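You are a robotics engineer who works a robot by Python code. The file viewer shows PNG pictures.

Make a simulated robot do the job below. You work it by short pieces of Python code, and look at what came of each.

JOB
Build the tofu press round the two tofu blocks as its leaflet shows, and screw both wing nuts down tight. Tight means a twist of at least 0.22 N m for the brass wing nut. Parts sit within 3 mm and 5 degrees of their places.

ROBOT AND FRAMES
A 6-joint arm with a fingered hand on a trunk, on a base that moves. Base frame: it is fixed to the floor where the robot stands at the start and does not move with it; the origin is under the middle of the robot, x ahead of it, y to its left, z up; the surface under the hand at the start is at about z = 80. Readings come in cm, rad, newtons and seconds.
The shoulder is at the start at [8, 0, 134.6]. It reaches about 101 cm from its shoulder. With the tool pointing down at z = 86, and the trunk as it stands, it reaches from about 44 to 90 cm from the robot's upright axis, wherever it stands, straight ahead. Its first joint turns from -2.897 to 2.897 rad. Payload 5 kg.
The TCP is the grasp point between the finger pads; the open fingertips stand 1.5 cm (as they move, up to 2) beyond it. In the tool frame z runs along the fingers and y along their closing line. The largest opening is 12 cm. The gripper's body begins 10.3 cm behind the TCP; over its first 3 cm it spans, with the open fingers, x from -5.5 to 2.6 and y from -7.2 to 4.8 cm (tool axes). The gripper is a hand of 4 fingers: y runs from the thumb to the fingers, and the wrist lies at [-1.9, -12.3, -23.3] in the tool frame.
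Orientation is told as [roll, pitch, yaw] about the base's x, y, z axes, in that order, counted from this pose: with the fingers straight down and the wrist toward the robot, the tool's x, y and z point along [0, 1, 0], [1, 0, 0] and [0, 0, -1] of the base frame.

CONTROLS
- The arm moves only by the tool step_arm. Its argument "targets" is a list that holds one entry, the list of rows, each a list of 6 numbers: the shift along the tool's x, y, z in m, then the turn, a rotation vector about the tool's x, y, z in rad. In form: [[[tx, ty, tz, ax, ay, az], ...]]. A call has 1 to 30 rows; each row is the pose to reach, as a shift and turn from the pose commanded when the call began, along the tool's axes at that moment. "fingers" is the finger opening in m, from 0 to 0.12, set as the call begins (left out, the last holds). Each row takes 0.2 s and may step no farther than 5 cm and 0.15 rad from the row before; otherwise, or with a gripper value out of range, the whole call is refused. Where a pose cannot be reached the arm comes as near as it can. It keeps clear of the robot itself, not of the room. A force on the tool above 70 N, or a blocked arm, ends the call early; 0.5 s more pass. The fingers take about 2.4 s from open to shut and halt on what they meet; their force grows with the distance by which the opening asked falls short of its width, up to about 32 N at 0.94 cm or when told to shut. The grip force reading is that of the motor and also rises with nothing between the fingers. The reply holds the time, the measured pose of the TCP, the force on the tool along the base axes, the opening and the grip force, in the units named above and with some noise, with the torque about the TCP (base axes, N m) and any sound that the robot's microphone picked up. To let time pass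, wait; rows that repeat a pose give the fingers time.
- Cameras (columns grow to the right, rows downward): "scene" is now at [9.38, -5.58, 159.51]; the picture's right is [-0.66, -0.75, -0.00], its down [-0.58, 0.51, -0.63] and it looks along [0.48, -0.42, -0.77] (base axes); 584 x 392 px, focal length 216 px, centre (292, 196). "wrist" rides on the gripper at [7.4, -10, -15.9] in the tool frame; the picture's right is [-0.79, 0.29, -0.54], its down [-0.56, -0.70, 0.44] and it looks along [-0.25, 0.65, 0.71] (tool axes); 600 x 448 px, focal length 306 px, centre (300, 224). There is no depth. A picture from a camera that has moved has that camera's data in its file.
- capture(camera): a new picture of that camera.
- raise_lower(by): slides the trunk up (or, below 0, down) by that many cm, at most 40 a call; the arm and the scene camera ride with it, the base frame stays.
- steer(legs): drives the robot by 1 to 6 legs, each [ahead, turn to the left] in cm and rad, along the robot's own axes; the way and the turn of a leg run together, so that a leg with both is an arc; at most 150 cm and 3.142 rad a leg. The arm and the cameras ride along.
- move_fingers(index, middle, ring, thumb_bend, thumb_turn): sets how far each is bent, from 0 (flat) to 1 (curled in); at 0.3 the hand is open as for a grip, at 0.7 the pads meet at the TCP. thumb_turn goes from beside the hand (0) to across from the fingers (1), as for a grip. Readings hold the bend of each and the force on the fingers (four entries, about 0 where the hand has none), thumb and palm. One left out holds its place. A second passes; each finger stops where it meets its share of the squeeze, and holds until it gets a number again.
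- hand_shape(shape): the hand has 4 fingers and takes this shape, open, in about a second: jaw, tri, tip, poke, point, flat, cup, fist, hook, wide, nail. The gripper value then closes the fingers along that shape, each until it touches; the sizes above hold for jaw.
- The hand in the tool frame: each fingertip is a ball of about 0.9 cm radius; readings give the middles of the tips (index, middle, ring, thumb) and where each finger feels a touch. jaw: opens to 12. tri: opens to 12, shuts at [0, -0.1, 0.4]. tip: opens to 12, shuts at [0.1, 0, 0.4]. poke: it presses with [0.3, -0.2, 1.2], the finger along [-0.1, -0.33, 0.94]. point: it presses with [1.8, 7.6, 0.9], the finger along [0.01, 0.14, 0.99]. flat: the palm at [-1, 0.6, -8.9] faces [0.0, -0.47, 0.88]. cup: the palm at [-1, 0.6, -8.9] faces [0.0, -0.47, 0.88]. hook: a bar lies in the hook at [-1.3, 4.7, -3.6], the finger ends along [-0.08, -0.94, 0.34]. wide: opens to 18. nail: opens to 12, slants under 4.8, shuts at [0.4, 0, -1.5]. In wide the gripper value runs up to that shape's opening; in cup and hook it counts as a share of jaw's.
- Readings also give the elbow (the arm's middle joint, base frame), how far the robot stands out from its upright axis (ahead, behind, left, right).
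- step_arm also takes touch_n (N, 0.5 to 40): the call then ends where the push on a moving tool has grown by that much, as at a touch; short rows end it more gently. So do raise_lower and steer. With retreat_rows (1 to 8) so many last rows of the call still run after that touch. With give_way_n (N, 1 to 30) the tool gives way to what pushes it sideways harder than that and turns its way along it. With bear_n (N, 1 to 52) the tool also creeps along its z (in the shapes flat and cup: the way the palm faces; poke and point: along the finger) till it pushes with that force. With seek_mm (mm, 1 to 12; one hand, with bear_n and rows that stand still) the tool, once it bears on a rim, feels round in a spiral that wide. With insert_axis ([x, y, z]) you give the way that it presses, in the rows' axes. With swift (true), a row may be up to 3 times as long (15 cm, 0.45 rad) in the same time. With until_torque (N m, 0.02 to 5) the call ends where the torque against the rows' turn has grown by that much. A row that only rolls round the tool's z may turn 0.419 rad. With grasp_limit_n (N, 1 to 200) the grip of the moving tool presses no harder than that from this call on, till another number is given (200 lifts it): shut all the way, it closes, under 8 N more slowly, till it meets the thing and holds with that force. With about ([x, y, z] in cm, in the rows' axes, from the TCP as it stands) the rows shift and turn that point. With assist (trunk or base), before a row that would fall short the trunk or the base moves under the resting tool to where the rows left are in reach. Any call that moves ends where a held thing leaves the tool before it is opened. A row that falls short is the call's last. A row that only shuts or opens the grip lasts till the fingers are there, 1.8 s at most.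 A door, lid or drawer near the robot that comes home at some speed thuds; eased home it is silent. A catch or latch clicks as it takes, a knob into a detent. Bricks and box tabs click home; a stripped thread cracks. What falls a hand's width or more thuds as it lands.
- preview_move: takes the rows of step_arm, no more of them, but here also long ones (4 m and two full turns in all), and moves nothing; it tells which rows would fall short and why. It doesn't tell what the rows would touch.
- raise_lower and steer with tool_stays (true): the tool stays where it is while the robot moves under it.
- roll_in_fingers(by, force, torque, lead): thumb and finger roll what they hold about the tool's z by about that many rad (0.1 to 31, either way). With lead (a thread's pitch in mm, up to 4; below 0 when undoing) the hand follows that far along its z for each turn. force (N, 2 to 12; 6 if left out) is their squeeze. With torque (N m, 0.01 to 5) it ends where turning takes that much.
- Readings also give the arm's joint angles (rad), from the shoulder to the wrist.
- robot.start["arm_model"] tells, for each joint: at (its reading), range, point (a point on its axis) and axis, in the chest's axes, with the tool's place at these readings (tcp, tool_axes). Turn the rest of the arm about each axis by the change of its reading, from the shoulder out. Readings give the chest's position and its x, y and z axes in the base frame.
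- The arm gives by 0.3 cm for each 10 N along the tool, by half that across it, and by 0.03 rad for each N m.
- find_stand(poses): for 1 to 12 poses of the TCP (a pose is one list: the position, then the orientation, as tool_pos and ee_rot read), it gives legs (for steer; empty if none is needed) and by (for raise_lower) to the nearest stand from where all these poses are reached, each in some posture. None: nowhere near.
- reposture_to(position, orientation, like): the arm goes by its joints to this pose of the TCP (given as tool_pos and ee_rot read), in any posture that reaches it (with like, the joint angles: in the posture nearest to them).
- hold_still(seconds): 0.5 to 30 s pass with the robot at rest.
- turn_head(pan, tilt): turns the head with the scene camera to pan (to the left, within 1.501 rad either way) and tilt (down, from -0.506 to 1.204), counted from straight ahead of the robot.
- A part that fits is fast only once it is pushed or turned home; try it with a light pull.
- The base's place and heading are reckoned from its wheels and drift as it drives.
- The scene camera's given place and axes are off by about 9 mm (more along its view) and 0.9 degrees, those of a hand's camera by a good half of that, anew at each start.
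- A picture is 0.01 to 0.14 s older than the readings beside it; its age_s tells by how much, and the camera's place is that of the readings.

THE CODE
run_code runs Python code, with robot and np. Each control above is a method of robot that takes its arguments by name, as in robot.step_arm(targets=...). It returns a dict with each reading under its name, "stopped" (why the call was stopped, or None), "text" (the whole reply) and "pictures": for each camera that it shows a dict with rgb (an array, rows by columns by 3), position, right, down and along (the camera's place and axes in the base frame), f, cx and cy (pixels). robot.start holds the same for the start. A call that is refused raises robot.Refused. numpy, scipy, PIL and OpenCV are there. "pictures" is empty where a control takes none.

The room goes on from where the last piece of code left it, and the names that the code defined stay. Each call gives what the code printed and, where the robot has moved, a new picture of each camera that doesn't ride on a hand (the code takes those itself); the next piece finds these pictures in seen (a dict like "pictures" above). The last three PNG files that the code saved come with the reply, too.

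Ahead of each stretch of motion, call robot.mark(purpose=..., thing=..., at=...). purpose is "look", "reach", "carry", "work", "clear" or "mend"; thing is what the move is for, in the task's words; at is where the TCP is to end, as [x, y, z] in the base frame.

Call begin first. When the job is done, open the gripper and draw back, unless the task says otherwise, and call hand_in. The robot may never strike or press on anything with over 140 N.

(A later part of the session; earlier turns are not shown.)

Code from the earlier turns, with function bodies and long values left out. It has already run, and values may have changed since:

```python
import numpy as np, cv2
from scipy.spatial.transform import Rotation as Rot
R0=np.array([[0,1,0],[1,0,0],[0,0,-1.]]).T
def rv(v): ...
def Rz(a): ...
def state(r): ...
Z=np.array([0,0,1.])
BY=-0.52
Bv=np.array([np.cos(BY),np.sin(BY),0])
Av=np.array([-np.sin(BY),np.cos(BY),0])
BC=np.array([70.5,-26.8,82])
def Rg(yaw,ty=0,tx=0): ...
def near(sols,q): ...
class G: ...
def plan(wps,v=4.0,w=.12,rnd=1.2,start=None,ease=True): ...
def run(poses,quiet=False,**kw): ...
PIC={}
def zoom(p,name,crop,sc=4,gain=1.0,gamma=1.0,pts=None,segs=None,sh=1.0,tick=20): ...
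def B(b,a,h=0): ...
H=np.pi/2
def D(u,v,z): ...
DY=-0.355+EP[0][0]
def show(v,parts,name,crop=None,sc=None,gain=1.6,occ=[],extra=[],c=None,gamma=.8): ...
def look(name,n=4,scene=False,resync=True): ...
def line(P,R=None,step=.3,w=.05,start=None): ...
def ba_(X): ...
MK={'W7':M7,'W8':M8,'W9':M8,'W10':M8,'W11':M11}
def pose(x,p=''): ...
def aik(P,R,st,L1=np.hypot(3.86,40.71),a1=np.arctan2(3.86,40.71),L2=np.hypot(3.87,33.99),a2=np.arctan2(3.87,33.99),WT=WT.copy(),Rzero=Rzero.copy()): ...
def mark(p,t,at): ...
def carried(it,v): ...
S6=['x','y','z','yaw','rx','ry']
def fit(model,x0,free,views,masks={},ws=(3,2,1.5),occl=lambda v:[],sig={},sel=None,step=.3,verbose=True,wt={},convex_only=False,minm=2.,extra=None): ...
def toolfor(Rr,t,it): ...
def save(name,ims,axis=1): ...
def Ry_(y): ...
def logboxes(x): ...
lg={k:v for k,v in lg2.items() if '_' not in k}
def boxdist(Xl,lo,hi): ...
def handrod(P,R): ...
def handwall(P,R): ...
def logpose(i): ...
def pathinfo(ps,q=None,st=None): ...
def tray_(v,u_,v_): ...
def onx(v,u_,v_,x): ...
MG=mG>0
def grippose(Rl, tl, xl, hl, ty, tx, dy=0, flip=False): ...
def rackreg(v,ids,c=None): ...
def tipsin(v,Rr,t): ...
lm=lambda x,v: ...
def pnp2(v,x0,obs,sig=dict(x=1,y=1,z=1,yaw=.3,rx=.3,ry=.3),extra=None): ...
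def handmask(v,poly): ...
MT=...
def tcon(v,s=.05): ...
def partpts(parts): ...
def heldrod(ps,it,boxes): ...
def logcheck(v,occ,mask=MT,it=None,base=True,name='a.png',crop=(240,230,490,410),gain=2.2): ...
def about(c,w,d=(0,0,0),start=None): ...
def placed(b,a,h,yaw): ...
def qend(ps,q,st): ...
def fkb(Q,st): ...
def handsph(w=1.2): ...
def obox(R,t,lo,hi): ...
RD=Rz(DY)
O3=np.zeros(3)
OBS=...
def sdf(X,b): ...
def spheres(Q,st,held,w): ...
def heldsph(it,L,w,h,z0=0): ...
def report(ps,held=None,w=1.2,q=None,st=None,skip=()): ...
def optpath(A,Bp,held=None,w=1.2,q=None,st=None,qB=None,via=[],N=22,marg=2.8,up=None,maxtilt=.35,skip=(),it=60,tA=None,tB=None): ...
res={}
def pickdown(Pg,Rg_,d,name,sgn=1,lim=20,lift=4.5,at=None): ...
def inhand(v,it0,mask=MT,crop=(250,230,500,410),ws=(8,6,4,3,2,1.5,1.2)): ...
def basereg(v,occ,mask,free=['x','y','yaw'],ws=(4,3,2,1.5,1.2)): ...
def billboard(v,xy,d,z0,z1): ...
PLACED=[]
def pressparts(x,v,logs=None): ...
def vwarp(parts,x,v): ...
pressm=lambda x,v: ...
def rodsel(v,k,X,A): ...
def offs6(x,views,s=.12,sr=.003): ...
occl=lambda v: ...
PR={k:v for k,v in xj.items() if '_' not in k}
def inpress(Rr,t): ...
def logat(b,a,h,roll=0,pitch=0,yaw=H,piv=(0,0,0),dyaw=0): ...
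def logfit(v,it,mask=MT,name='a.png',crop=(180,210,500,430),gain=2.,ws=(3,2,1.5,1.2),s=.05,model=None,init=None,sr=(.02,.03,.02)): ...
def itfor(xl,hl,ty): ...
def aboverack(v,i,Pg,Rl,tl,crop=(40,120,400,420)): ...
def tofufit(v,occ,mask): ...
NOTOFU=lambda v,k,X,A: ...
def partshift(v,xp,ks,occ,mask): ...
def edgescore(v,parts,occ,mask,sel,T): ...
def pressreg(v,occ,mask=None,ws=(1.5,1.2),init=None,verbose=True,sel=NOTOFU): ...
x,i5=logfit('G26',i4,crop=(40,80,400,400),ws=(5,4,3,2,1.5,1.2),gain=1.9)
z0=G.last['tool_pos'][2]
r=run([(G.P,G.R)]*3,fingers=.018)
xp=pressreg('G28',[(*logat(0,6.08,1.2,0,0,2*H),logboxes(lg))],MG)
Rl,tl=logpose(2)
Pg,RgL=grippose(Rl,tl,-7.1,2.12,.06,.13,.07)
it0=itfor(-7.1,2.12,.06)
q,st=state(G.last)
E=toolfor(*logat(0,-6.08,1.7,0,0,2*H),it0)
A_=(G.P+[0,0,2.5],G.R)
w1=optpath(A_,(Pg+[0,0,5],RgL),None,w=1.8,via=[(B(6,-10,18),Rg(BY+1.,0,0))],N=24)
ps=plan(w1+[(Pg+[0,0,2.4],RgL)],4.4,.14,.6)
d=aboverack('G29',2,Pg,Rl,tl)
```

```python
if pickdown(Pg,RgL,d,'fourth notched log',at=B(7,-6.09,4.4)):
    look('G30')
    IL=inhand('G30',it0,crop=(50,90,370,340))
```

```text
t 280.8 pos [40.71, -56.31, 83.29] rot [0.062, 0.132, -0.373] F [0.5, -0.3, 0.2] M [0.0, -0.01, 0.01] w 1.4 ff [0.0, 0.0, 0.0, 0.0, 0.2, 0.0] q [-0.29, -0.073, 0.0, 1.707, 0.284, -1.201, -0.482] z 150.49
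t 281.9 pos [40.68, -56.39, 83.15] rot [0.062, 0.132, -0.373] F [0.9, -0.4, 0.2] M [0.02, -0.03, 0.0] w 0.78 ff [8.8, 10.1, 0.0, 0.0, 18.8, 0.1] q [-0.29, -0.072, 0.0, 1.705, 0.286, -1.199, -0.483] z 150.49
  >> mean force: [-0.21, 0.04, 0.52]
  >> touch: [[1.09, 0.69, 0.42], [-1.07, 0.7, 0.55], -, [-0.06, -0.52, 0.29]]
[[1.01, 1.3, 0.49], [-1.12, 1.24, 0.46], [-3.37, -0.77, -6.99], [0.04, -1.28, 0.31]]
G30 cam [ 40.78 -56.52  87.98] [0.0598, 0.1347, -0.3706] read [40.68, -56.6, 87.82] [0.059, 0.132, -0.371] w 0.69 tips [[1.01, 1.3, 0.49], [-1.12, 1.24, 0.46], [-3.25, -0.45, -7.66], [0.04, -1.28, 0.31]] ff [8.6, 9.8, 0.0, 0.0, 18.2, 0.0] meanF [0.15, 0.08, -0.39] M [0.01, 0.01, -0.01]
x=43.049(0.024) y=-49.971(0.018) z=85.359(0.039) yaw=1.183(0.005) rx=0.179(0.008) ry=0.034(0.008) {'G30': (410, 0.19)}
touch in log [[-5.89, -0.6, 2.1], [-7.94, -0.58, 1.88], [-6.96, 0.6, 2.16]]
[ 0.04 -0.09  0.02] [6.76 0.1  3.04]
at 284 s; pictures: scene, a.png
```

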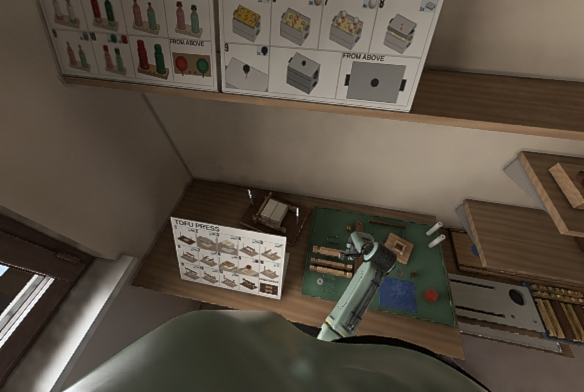

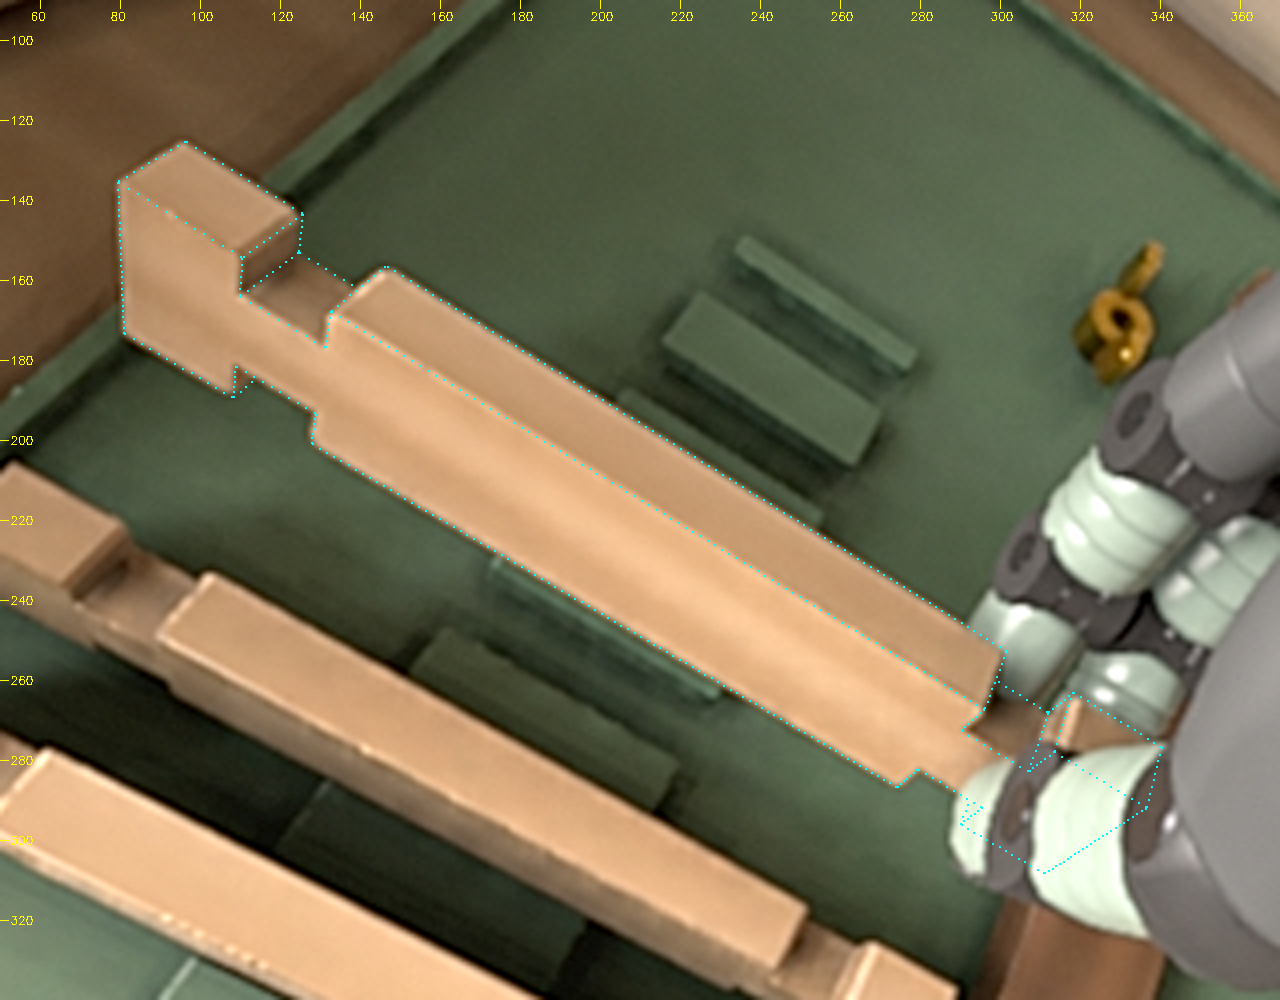

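```python
OBS['rack']=obox(RD,O3,[51,-39.4,80],[55.7,-22.1,84.2])
hs=heldsph(IL,17,1.2,3.2);G.reg=pose(PR);GP=np.array([-6.95,0,2.1])
Ea=toolfor(*logat(0,-6.7,8.5,0,0,2*H),IL);Eb=toolfor(*logat(0,-6.3,5.6,0,0,2*H),IL);Ec=toolfor(*logat(0,-6.15,3.7,0,0,2*H),IL)
best_=None
for via in ([(D(68,-26,101),Rg(DY+.6,.2,0)),(B(6,-9,20),Rg(BY+1.4,0.1,0))],[(B(5,-26,10),Rg(BY+.1,0,0)),(B(7,-14,13),Rg(BY+.4,0,0)),(B(7,-7,13),Rg(BY+1.2,0,0))]):
    w2=optpath((G.P,G.R),Ea,hs,via=via,up=IL[0][:,2],maxtilt=.45,N=28,it=80)
    p2=plan(w2[1:]+[Eb,Ec],3.2,.11,.8);ok=report(p2,hs);res[len(via)]=p2
    for P,R in p2[::3]: print(ba_(P),np.round(Rot.from_matrix(R@R0.T).as_euler('ZYX'),2))
```

```text
opt cost 13.8 pen 0.01
rows 17 mdq 0.15 q4min 0.63 |q6|max 1.68 {'plate': '3.4(row16,held)', 'stack': '0.4(row16,hand6)', 'logB': '0.6(row16,held)', 'rack': '2.7(row0,held)', 'rodR': '2.6(row11,held)', 'wall': '3.0(row16,arm)', 'logF': '0.6(row16,held)'} qend [-0.78  0.72  0.    0.63  0.72 -1.32 -1.47]
[ -5.85 -37.6    5.69] [-0.34  0.13  0.07]
[ -2.45 -30.79  10.34] [-0.06  0.11  0.15]
[  1.1  -23.45  14.97] [0.22 0.07 0.21]
[  4.6  -15.55  18.3 ] [0.5  0.01 0.24]
[ 6.81 -8.76 15.19] [ 0.81 -0.04  0.17]
[ 7.04 -6.38  7.01] [ 0.98 -0.05  0.09]
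opt cost 16.6 pen 0.01
rows 21 mdq 0.15 q4min 0.63 |q6|max 1.46 {'desk': '3.5(row0,held)', 'plate': '3.4(row20,held)', 'stack': '0.4(row20,hand6)', 'logB': '0.6(row20,held)', 'rack': '3.4(row0,held)', 'rodR': '2.6(row5,held)', 'wall': '2.8(row13,hand14)', 'logF': '0.6(row20,held)'} qend [-0.78  0.72  0.    0.63  0.72 -1.32 -1.47]
[ -5.38 -37.74   5.44] [-0.38  0.13  0.05]
[  2.  -32.4   7.7] [-0.44  0.08 -0.02]
[  8.04 -25.36  10.12] [-0.31  0.04 -0.05]
[  9.47 -18.5   11.4 ] [ 0.01  0.04 -0.  ]
[  9.16 -13.59  11.5 ] [0.35 0.03 0.04]
[ 8.17 -9.87 11.19] [ 0.68 -0.    0.08]
[ 7.08 -6.78  9.69] [ 0.97 -0.04  0.09]
at 284 s; pictures: none, as the robot has not moved
```

```python
run(res[2])
look('G31')
x,i2=logfit('G31',IL,crop=(40,80,400,400),ws=(4,3,2,1.5,1.2),gain=1.9)
```

```text
t 287.7 pos [69.99, -37.79, 88.7] rot [0.085, -0.048, 0.969] F [0.0, 0.9, 0.3] M [-0.04, -0.03, -0.02] w 0.76 ff [9.5, 9.5, 0.0, 0.0, 19.1, 0.0] q [-0.78, 0.709, 0.0, 0.653, 0.719, -1.312, -1.459] z 150.5
  >> touch: [[1.12, 0.68, 0.4], [-1.22, 0.6, 0.56], -, [-0.02, -0.49, 0.26]]
G31 cam [ 70.06 -37.72  88.83] [0.0854, -0.0457, 0.9666] read [69.99, -37.78, 88.7] [0.083, -0.048, 0.966] w 0.76 tips [[1.11, 1.3, 0.35], [-1.14, 1.29, 0.52], [-3.25, -0.45, -7.66], [0.04, -1.28, 0.31]] ff [9.5, 9.6, 0.0, 0.0, 19.0, 0.0] meanF [-0.1, -0.35, -0.62] M [-0.03, -0.01, 0.0]
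G31_x=0.100(0.009) G31_y=0.159(0.013) G31_z=-0.075(0.034) G31_i=0.000(0.002) G31_j=-0.001(0.002) G31_k=-0.002(0.001) {'G31': (1115, 0.31)}
x=64.478(0.015) y=-33.566(0.025) z=86.373(0.028) yaw=2.517(0.003) rx=-0.007(0.007) ry=0.006(0.005) {'G31': (490, 0.21)}
ends +x,-x (b,a,h) [[-8.42, -5.97, 3.66], [8.58, -6.19, 3.77]] roll -0.006
in-hand change [-0.01  0.   -0.01] [-0.04 -0.   -0.  ]
at 288 s; pictures: scene, a.png
```

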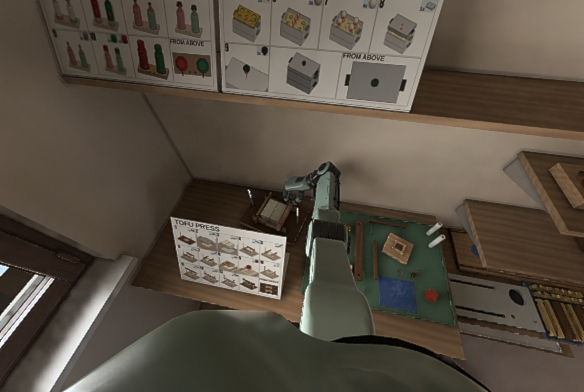

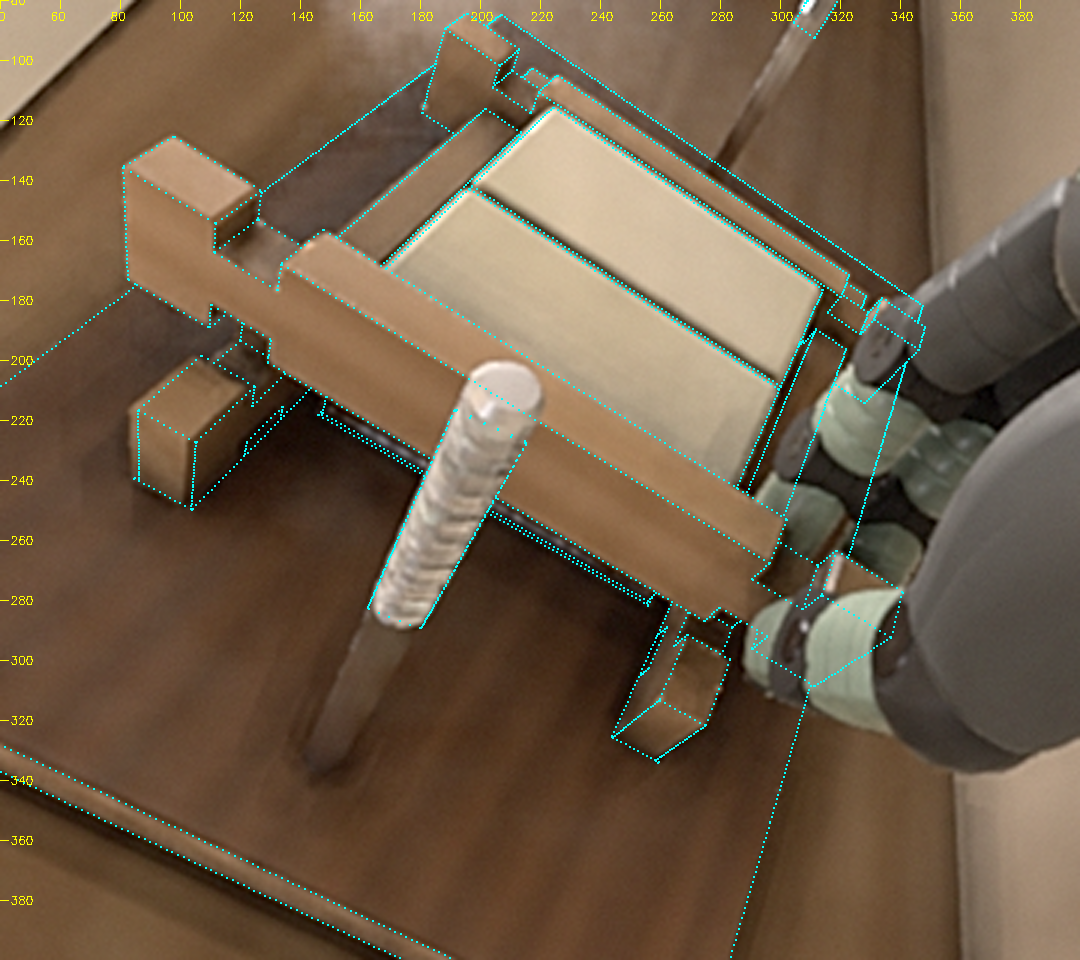

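```python
xp=pressreg('G31',lm(x,0));parts=pressm(xp,'G31')
def endshift(v,xp,ks,occ,mask,cond):
    parts=pressm(xp,v);Rb=G.reg[0]
    def m(y,v_): return [(p[0]@rv([y.get('r%d'%k,0),0,0]),p[1]+Rb@[y.get('b%d'%k,0),y.get('a%d'%k,0),0],p[2]) for k,p in enumerate(parts)]
    fr=[c+str(k) for k in ks for c in 'bar']
    y=fit(m,{k:0. for k in fr},fr,[v],{v:mask},ws=(4,3,2,1.5,1.2),sig={k:.15 if k[0]!='r' else .03 for k in fr},occl=lambda v:occ,sel=lambda v,k,X,A:(k in ks)&cond(X),step=.06,minm=1.2);return m(y,v)
pp=endshift('G31',xp,[6,7],lm(x,0),MT|MG,lambda X:X[:,0]<-4)
a1=zoom(PIC['G31'],None,(70,170,160,260),7,2.6,.7);a2=show('G31',pp+lm(x,0),None,crop=(70,170,160,260),sc=7,gain=2.6,gamma=.7)
b1=zoom(PIC['G31'],None,(225,255,315,345),7,3.2,.7);b2=show('G31',pp+lm(x,0),None,crop=(225,255,315,345),sc=7,gain=3.2,gamma=.7)
save('a.png',[np.hstack([a1,a2]),np.hstack([b1,b2])],0)
```

```text
G31_x=0.100(0.009) G31_y=0.159(0.013) G31_z=-0.074(0.034) G31_i=-0.000(0.002) G31_j=-0.001(0.002) G31_k=-0.002(0.001) {'G31': (1117, 0.32)}
b6=0.003(0.034) a6=0.054(0.031) r6=0.004(0.014) b7=-0.112(0.032) a7=-0.083(0.023) r7=0.001(0.011) {'G31': (604, 0.23)}
at 288 s; pictures: a.png
```

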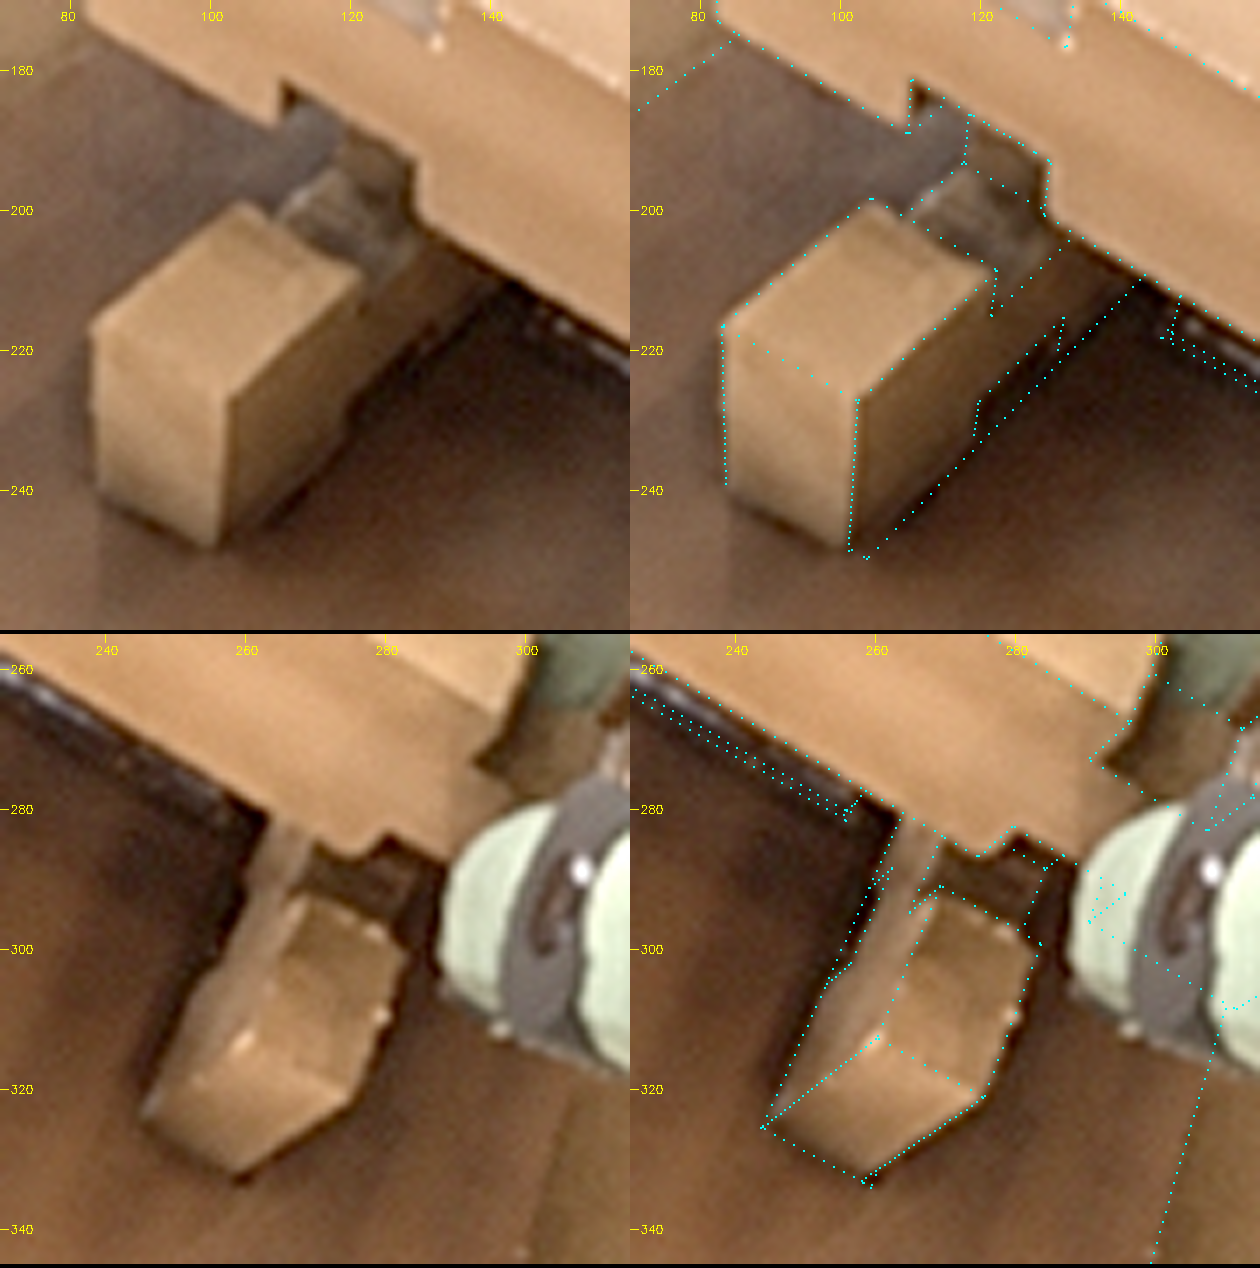

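```python
IL=(Rot.from_matrix([IL[0],i2[0]]).mean([1,4]).as_matrix(),0);IL=(IL[0],i2[1]+i2[0]@GP-IL[0]@GP)
def aim(b,an,af,hn,hf,yaw=2*H,sg=1):
    # crossing near the hand at log x=-6.08*sg
    Rb,tb=G.reg;pn=np.array([b+6.08,an,hn]);pf=np.array([b-6.08,af,hf]);ex=(pf-pn)/np.linalg.norm(pf-pn);ey=np.cross(Z,ex);ey/=np.linalg.norm(ey)
    return Rb@np.c_[ex,ey,np.cross(ex,ey)],tb+Rb@((pn+pf)/2)
E1=toolfor(*aim(-.06,-6.05,-6.14,3.25,3.0),IL);E2=toolfor(*aim(-.06,-6.05,-6.14,2.1,1.85),IL)
ps=line(*E1,step=.15,w=.008)+line(*E2,step=.15,start=E1);report(ps,hs)
mark('work','fourth notched log',E2[0])
run(ps,touch_n=2.)
look('G32')
x,i3=logfit('G32',IL,crop=(40,80,400,400),ws=(5,4,3,2,1.5,1.2),gain=1.9)
save('b.png',[zoom(PIC['G32'],None,(70,140,160,230),7,2.6,.7),zoom(PIC['G32'],None,(235,245,325,335),7,3.2,.7)])
```

```text
rows 12 mdq 0.01 q4min 0.56 |q6|max 1.31 {'desk': '2.8(row11,held)', 'plate': '1.5(row11,held)', 'stack': '0.0(row5,hand6)', 'logB': '-1.1(row11,held)', 'wall': '3.2(row0,arm)', 'logF': '-1.0(row11,held)'} qend [-0.79  0.74  0.    0.56  0.72 -1.26 -1.52]
t 290.9 pos [70.03, -37.57, 87.19] rot [0.072, -0.045, 0.99] F [-0.8, -0.4, -0.4] M [0.0, 0.01, -0.02] w 0.73 ff [9.3, 9.2, 0.0, 0.1, 18.8, 0.0] q [-0.785, 0.738, 0.0, 0.55, 0.726, -1.26, -1.532] z 150.49
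  >> touch: [[1.17, 0.61, 0.38], [-1.14, 0.58, 0.55], -, [0.0, -0.59, 0.33]]
G32 cam [ 69.96 -37.5   87.23] [0.0725, -0.0419, 0.9947] read [70.04, -37.58, 87.21] [0.072, -0.045, 0.99] w 0.72 tips [[1.25, 1.34, 0.41], [-1.19, 1.22, 0.51], [-3.25, -0.45, -7.66], [0.0, -1.24, 0.28]] ff [9.3, 9.2, 0.0, 0.1, 18.6, 0.1] meanF [-0.25, -0.03, -0.28] M [0.02, 0.0, -0.02]
G32_x=0.031(0.009) G32_y=0.210(0.012) G32_z=-0.118(0.031) G32_i=0.001(0.002) G32_j=0.000(0.001) G32_k=0.000(0.001) {'G32': (1048, 0.29)}
x=64.255(0.016) y=-33.584(0.024) z=84.681(0.029) yaw=2.553(0.004) rx=-0.005(0.007) ry=0.018(0.005) {'G32': (454, 0.19)}
ends +x,-x (b,a,h) [[-8.5, -6.38, 1.9], [8.49, -6.03, 2.22]] roll -0.005
in-hand change [-0.   -0.    0.01] [-0.01 -0.02  0.01]
at 291 s; pictures: scene, a.png, b.png
```

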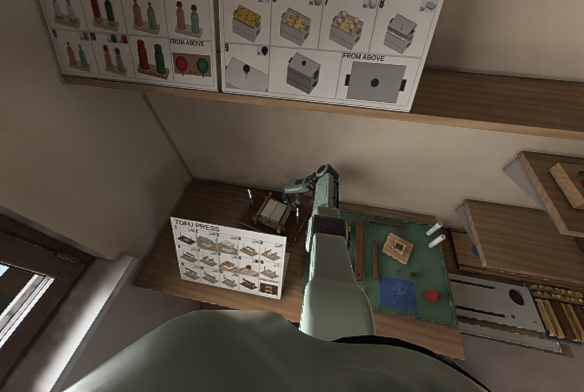

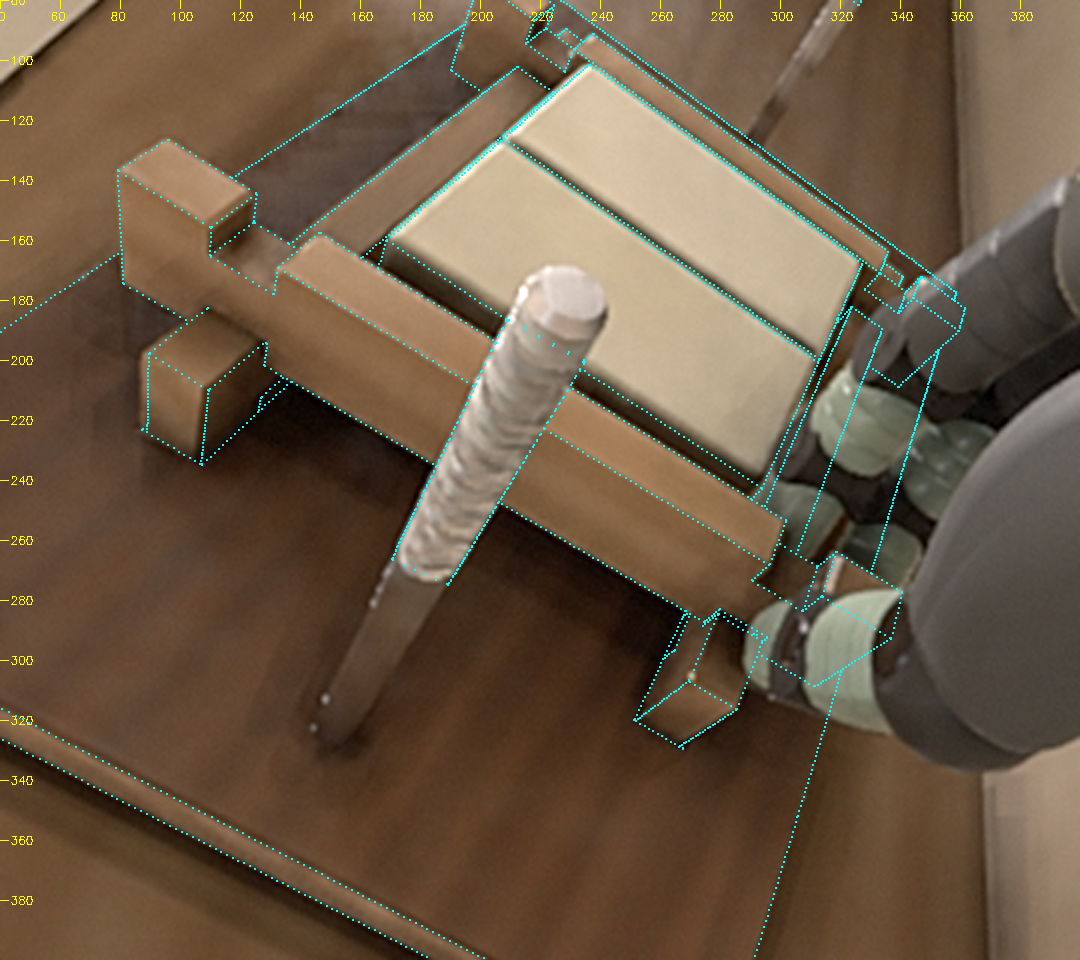

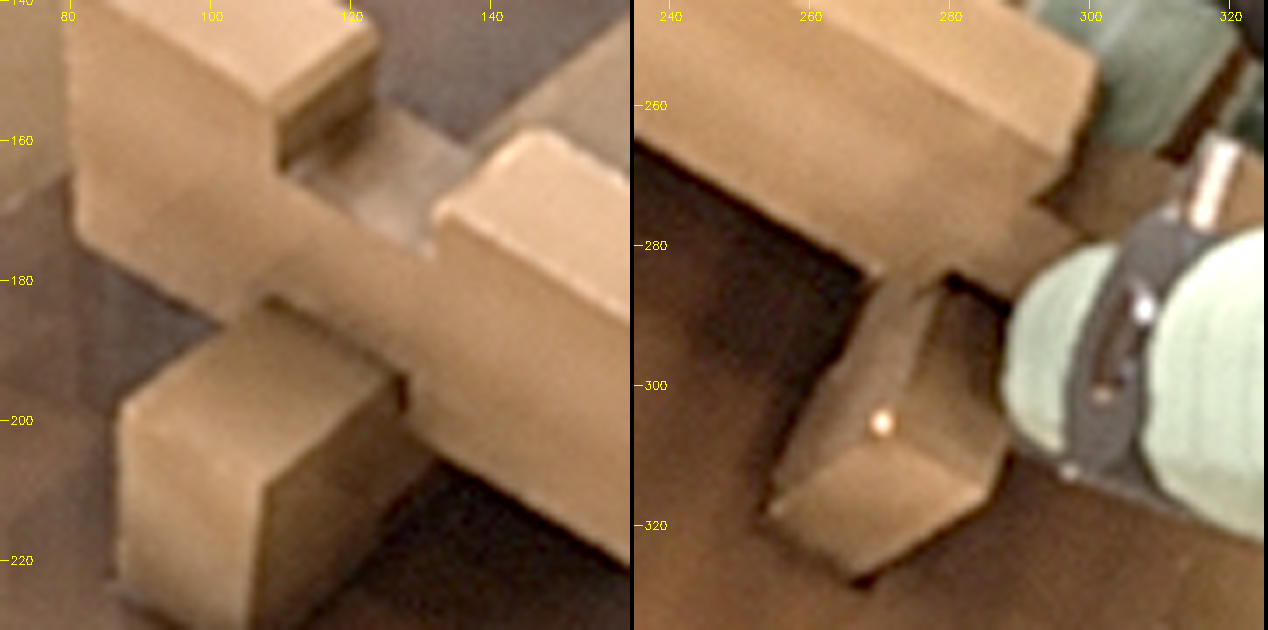

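```python
Rr,t=pose(x);c=t+Rr@[-6.1,0,.8]
P1,R1=about(c,-.016*Z,.04*Av-.16*Z)
ps=line(P1,R1,step=.04,w=.004)+line(P1-[0,0,.3],R1,step=.07,start=(P1,R1))
run(ps,touch_n=2.)
look('G33',resync=False)
x,i4=logfit('G33',i3,crop=(40,80,400,400),ws=(5,4,3,2,1.5,1.2),gain=1.9);print(G.last['touch'])
save('b.png',[zoom(PIC['G33'],None,(70,140,160,230),7,2.6,.7),zoom(PIC['G33'],None,(235,245,325,335),7,3.2,.7)])
```

```text
t 293.1 pos [69.97, -37.57, 86.88] rot [0.07, -0.044, 0.979] F [-0.6, 0.7, 0.6] M [-0.03, 0.0, -0.03] w 0.72 ff [9.3, 9.4, 0.0, 0.1, 19.7, 0.0] q [-0.785, 0.728, 0.0, 0.569, 0.724, -1.253, -1.515] z 150.49
  >> touch: [[1.25, 0.67, 0.3], [-1.2, 0.64, 0.51], -, [-0.04, -0.6, 0.41]]
  >> stopped in row 6: the force on the tool changed by as much as was asked; the commanded pose now lies on the row's line, as far along as the tool got
G33 cam [ 69.91 -37.51  87.13] [0.0691, -0.0402, 0.9805] read [69.9, -37.58, 86.98] [0.068, -0.044, 0.98] w 0.72 tips [[1.25, 1.34, 0.41], [-1.19, 1.22, 0.51], [-3.25, -0.45, -7.66], [0.0, -1.24, 0.28]] ff [9.3, 9.5, 0.0, 0.0, 19.7, 0.1] meanF [0.21, -0.1, 0.17] M [-0.02, 0.01, 0.02]
G33_x=0.034(0.009) G33_y=0.196(0.012) G33_z=-0.086(0.030) G33_i=-0.000(0.002) G33_j=-0.001(0.001) G33_k=0.001(0.001) {'G33': (1043, 0.3)}
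x=64.267(0.016) y=-33.539(0.024) z=84.554(0.029) yaw=2.540(0.003) rx=-0.005(0.007) ry=0.022(0.005) {'G33': (456, 0.21)}
ends +x,-x (b,a,h) [[-8.54, -6.21, 1.73], [8.46, -6.09, 2.09]] roll -0.005
in-hand change [-0.  0.  0.] [-0.01 -0.    0.  ]
[[1.15, 0.59, 0.4], [-1.21, 0.61, 0.57], None, [0.01, -0.67, 0.41]]
at 294 s; pictures: scene, a.png, b.png
```

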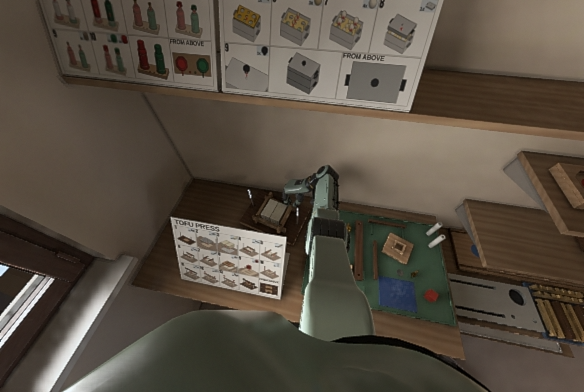

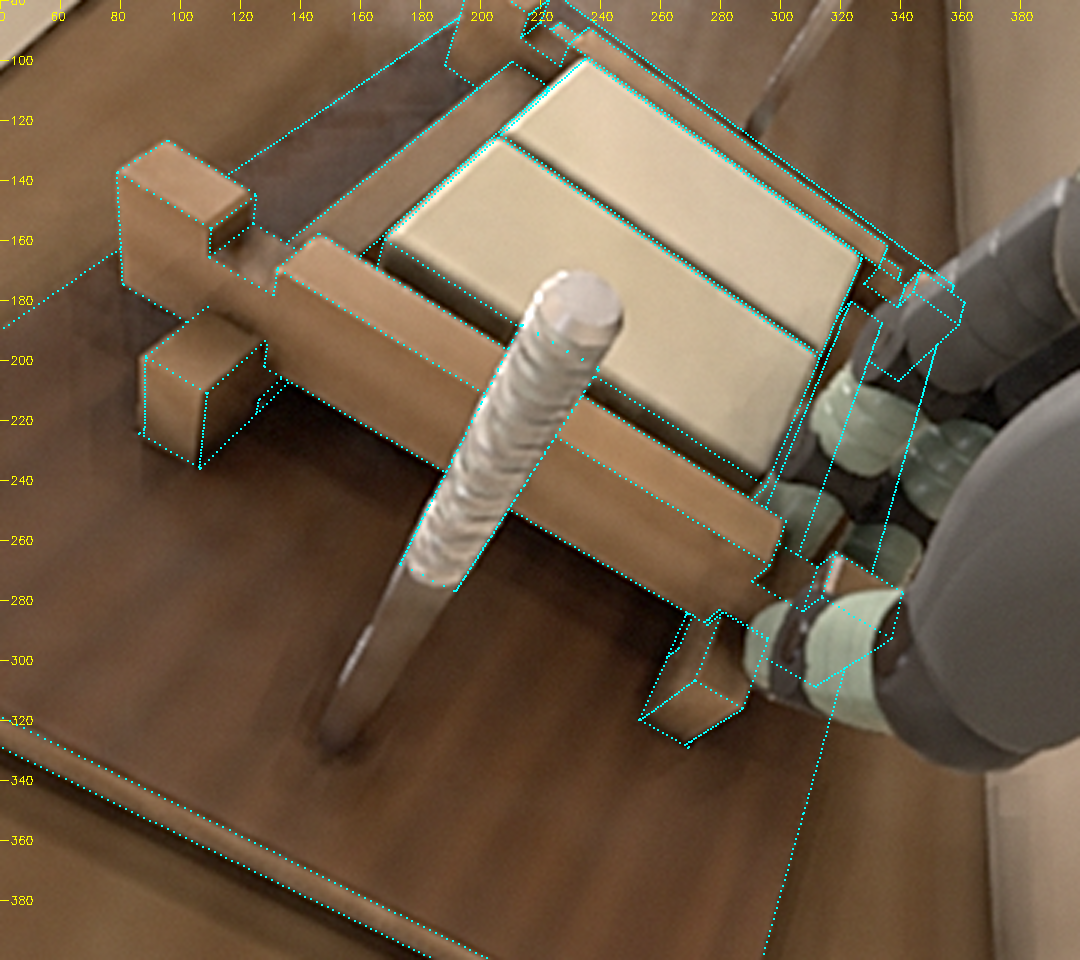

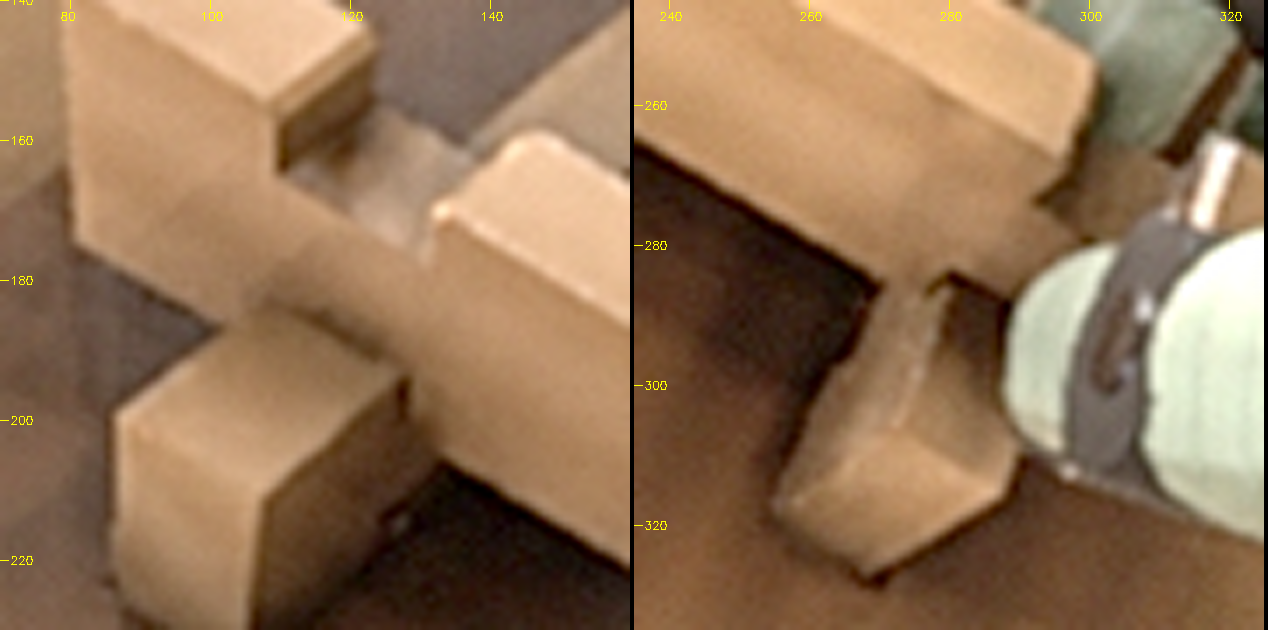

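```python
Rr,t=pose(x);c=t+Rr@[6.1,0,.8]
P1,R1=about(c,.011*Z,.04*Bv-.06*Z)
print(ba_(P1)-ba_(G.P))
ps=line(P1,R1,step=.04,w=.004)+line(P1-[0,0,.5],R1,step=.08,start=(P1,R1))
run(ps,touch_n=2.5)
look('G34',resync=False)
x,i5=logfit('G34',i4,crop=(40,80,400,400),ws=(4,3,2,1.5,1.2),gain=1.9);print(G.last['touch'])
```

```text
[ 0.04  0.14 -0.06]
t 295.7 pos [70.08, -37.51, 87.06] rot [0.068, -0.043, 0.985] F [-0.5, -0.9, 1.0] M [-0.02, 0.0, 0.0] w 0.71 ff [9.4, 9.3, 0.1, 0.0, 20.1, 0.0] q [-0.789, 0.738, 0.0, 0.546, 0.724, -1.25, -1.527] z 150.49
  >> touch: [[1.2, 0.52, 0.41], [-1.17, 0.54, 0.54], -, [0.05, -0.72, 0.38]]
  >> stopped in row 8: the force on the tool changed by as much as was asked; the commanded pose now lies on the row's line, as far along as the tool got
G34 cam [ 69.97 -37.45  87.17] [0.0688, -0.0399, 0.9894] read [70.09, -37.51, 87.06] [0.068, -0.043, 0.985] w 0.69 tips [[1.07, 1.08, 0.36], [-1.02, 1.17, 0.53], [-3.25, -0.45, -7.66], [0.0, -1.24, 0.28]] ff [8.9, 9.6, 0.0, 0.0, 19.8, 0.1] meanF [-0.15, -0.14, 0.67] M [-0.04, 0.01, 0.02]
G34_x=-0.065(0.008) G34_y=0.190(0.012) G34_z=-0.046(0.030) G34_i=0.000(0.002) G34_j=-0.001(0.001) G34_k=0.001(0.001) {'G34': (1057, 0.27)}
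x=64.208(0.016) y=-33.569(0.025) z=84.665(0.030) yaw=2.558(0.004) rx=-0.001(0.007) ry=0.011(0.005) {'G34': (453, 0.2)}
ends +x,-x (b,a,h) [[-8.49, -6.36, 1.9], [8.5, -5.93, 2.07]] roll -0.000
in-hand change [ 0.   -0.01  0.01] [ 0.02 -0.01  0.  ]
[[1.1, 0.58, 0.38], [-0.99, 0.56, 0.5], None, [-0.09, -0.72, 0.4]]
at 296 s; pictures: scene, a.png
```

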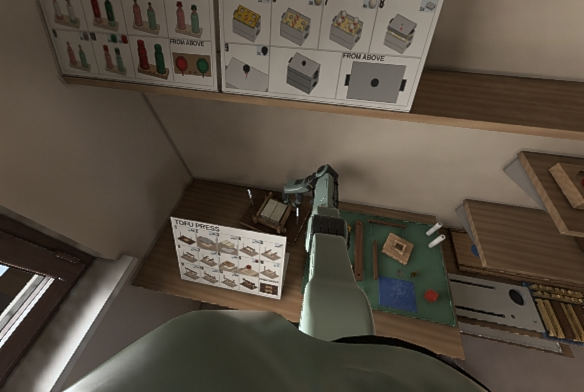

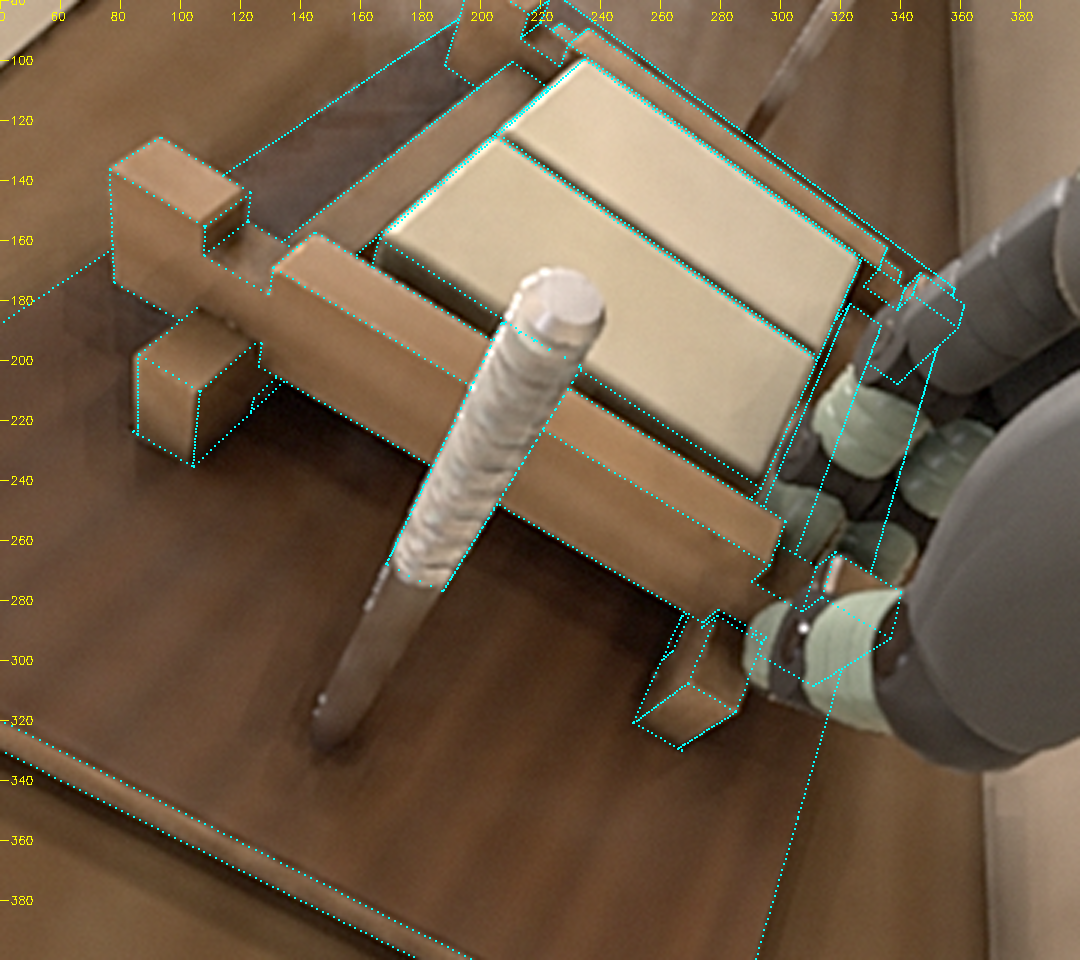

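```python
save('a.png',[np.hstack([zoom(PIC[v],None,(96,172,140,216),11,2.8,.8) for v in('G32','G33','G34')]),np.hstack([zoom(PIC[v],None,(258,268,302,312),11,3.6,.75) for v in('G32','G33','G34')])],0)
def relfit(v,it,hn=None,hf=None,an=None,af=None):
    x0=carried(it,v);xp=pressreg(v,lm(x0,0),verbose=False);pp=endshift(v,xp,[6,7],lm(x0,0),MT|MG,lambda X:X[:,0]<-4)
    def cr(y):
        Rr,t=pose(y);return (t+Rr@[-6.08,0,0]-pp[6][1])@G.reg[0]+[0,6.075,-.4],(t+Rr@[6.08,0,0]-pp[7][1])@G.reg[0]+[0,6.075,-.4]
    def ex(y):
        n,f=cr(y);return np.array([(n[2]-hn)/.01 if hn else 0,(f[2]-hf)/.01 if hf else 0,(n[1]-an)/.01 if an is not None else 0,(f[1]-af)/.01 if af is not None else 0])
    y=fit(lm,x0,S6,[v],MK,ws=(3,2,1.5,1.2),sig=dict(x=.3,y=.3,z=.3,yaw=.03,rx=.03,ry=.03),step=.1,occl=lambda v:pp,extra=ex)
    print(v,'near (db,da,h)',cr(y)[0],'far',cr(y)[1]);return y
for v,it in(('G32',i3),('G33',i4),('G34',i5)):
    relfit(v,it,hn=2.0 if v!='G32' else 2.13,hf=2.0);relfit(v,it)
```

```text
b6=-0.001(0.033) a6=0.075(0.035) r6=0.012(0.014) b7=-0.081(0.037) a7=-0.082(0.031) r7=0.005(0.012) {'G32': (428, 0.15)}
x=64.261(0.015) y=-33.590(0.017) z=84.686(0.007) yaw=2.557(0.002) rx=-0.006(0.007) ry=0.010(0.001) {'G32': (556, 0.2)}
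G32 near (db,da,h) [-0.01 -0.06  2.13] far [ 0.09 -0.2   2.  ]
b6=-0.001(0.033) a6=0.075(0.035) r6=0.012(0.014) b7=-0.081(0.037) a7=-0.082(0.031) r7=0.005(0.012) {'G32': (428, 0.15)}
x=64.256(0.019) y=-33.591(0.030) z=84.688(0.043) yaw=2.553(0.007) rx=-0.006(0.007) ry=0.017(0.009) {'G32': (546, 0.2)}
G32 near (db,da,h) [-0.01 -0.09  2.17] far [ 0.09 -0.18  1.96]
b6=0.010(0.035) a6=0.064(0.033) r6=0.009(0.015) b7=-0.048(0.035) a7=-0.079(0.027) r7=0.004(0.012) {'G33': (422, 0.19)}
x=64.307(0.017) y=-33.632(0.019) z=84.645(0.007) yaw=2.555(0.002) rx=-0.009(0.007) ry=0.001(0.001) {'G33': (529, 0.25)}
G33 near (db,da,h) [ 0.03 -0.06  2.  ] far [ 0.11 -0.18  2.  ]
b6=0.010(0.035) a6=0.064(0.033) r6=0.009(0.015) b7=-0.048(0.035) a7=-0.079(0.027) r7=0.004(0.012) {'G33': (422, 0.19)}
x=64.268(0.019) y=-33.541(0.031) z=84.555(0.043) yaw=2.540(0.006) rx=-0.005(0.007) ry=0.021(0.009) {'G33': (547, 0.21)}
G33 near (db,da,h) [-0.06 -0.09  2.04] far [ 0.02 -0.04  1.78]
b6=0.029(0.032) a6=0.072(0.028) r6=0.015(0.014) b7=-0.014(0.040) a7=-0.080(0.031) r7=0.001(0.013) {'G34': (422, 0.18)}
x=64.217(0.016) y=-33.585(0.018) z=84.682(0.007) yaw=2.564(0.002) rx=-0.002(0.007) ry=0.001(0.001) {'G34': (548, 0.21)}
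G34 near (db,da,h) [-0.02  0.04  2.  ] far [ 0.05 -0.19  2.  ]
b6=0.029(0.032) a6=0.072(0.028) r6=0.015(0.014) b7=-0.014(0.040) a7=-0.080(0.031) r7=0.001(0.013) {'G34': (422, 0.18)}
x=64.204(0.018) y=-33.565(0.030) z=84.662(0.040) yaw=2.558(0.006) rx=-0.000(0.007) ry=0.011(0.009) {'G34': (542, 0.18)}
G34 near (db,da,h) [-0.04  0.01  2.04] far [ 0.03 -0.14  1.92]
at 296 s; pictures: a.png
```

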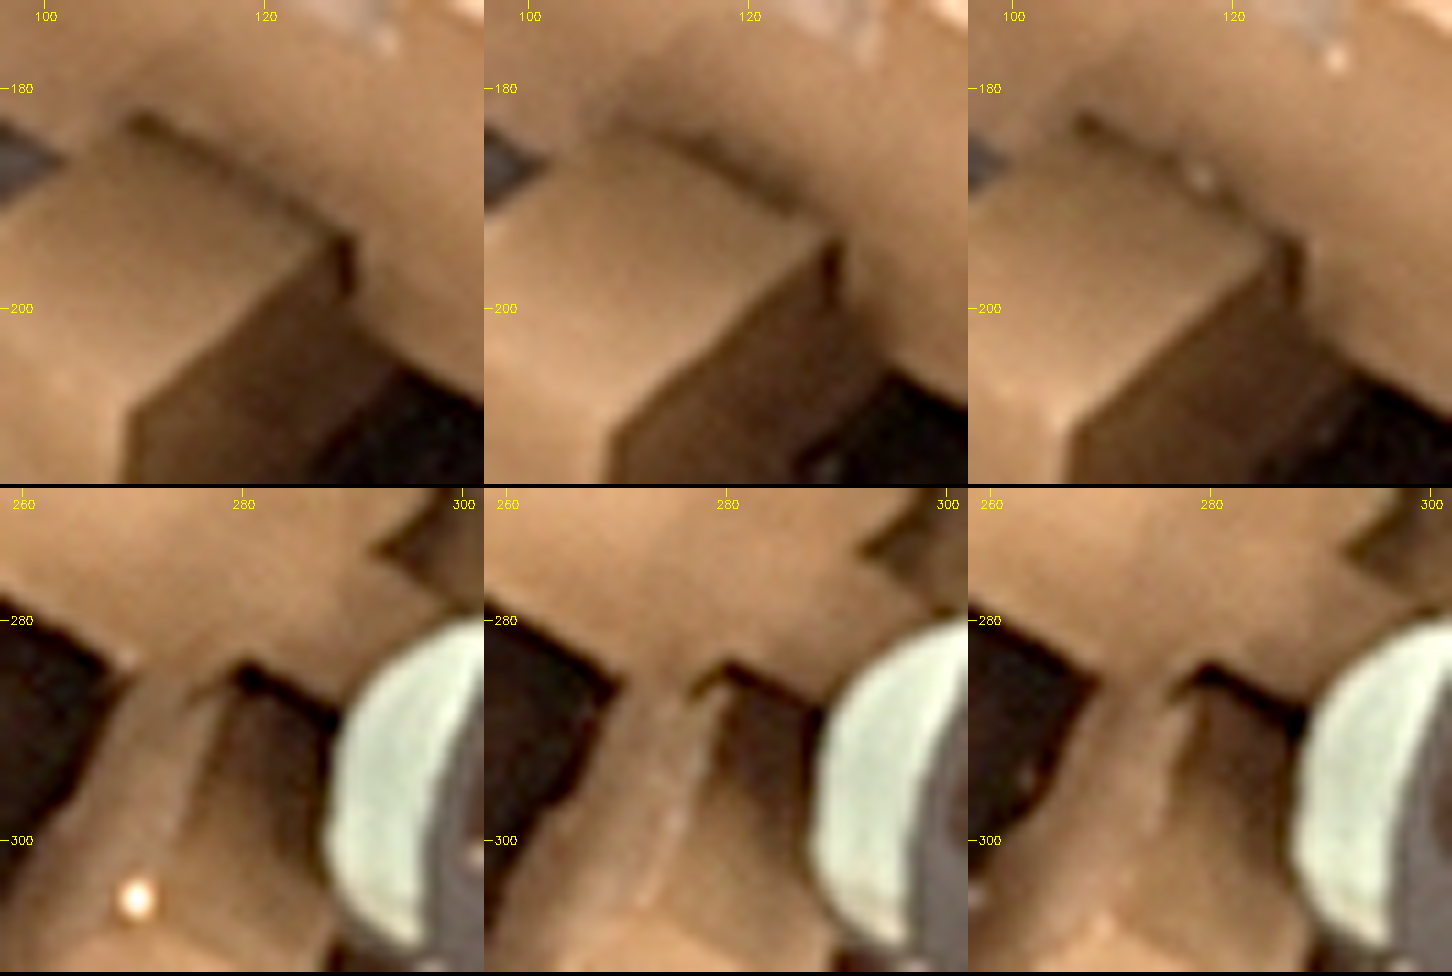

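```python
Rr,t=pose(x);c=t+Rr@[-6.1,0,.8]
P1,R1=about(c,-.034*Z,-.02*Av)
run(line(P1,R1,step=.04,w=.005),touch_n=2.5)
look('G35',resync=False)
x,i6=logfit('G35',i5,crop=(40,80,400,400),ws=(5,4,3,2,1.5,1.2),gain=1.9)
save('b.png',[np.hstack([zoom(PIC[v],None,(86,162,150,226),8,2.8,.8) for v in('G34','G35')]),np.hstack([zoom(PIC[v],None,(248,258,312,322),8,3.6,.75) for v in('G34','G35')])],0)
relfit('G35',i6)
```

```text
t 297.7 pos [69.98, -37.49, 87.05] rot [0.066, -0.04, 0.968] F [-0.1, 0.4, 0.7] M [-0.02, 0.0, -0.04] w 0.69 ff [8.9, 9.6, 0.0, 0.1, 19.6, 0.0] q [-0.787, 0.721, 0.0, 0.583, 0.719, -1.251, -1.501] z 150.49
  >> touch: [[1.16, 0.57, 0.36], [-0.96, 0.64, 0.43], -, [0.01, -0.57, 0.41]]
  >> stopped in row 5: the force on the tool changed by as much as was asked; the commanded pose now lies on the row's line, as far along as the tool got
G35 cam [ 69.96 -37.52  87.12] [0.0668, -0.0389, 0.9709] read [69.98, -37.49, 87.05] [0.066, -0.04, 0.968] w 0.69 tips [[1.07, 1.08, 0.36], [-1.02, 1.17, 0.53], [-3.25, -0.45, -7.66], [0.0, -1.24, 0.28]] ff [9.0, 9.6, 0.0, 0.1, 19.6, 0.1] meanF [-0.41, -0.51, 0.8] M [-0.05, 0.0, 0.0]
G35_x=-0.057(0.009) G35_y=0.175(0.012) G35_z=-0.098(0.030) G35_i=-0.000(0.002) G35_j=-0.002(0.001) G35_k=0.000(0.001) {'G35': (1089, 0.31)}
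x=64.264(0.015) y=-33.536(0.024) z=84.599(0.028) yaw=2.540(0.003) rx=0.000(0.008) ry=0.013(0.005) {'G35': (449, 0.18)}
ends +x,-x (b,a,h) [[-8.48, -6.15, 1.87], [8.52, -6.02, 2.07]] roll 0.001
in-hand change [ 0. -0.  0.] [ 0.01 -0.    0.  ]
b6=0.038(0.034) a6=0.077(0.035) r6=0.004(0.015) b7=-0.045(0.034) a7=-0.053(0.025) r7=0.007(0.012) {'G35': (447, 0.24)}
x=64.263(0.018) y=-33.534(0.028) z=84.598(0.039) yaw=2.540(0.006) rx=0.000(0.007) ry=0.013(0.009) {'G35': (551, 0.18)}
G35 near (db,da,h) [-0.03 -0.04  2.04] far [0.07 0.   1.89]
at 298 s; pictures: scene, a.png, b.png
```

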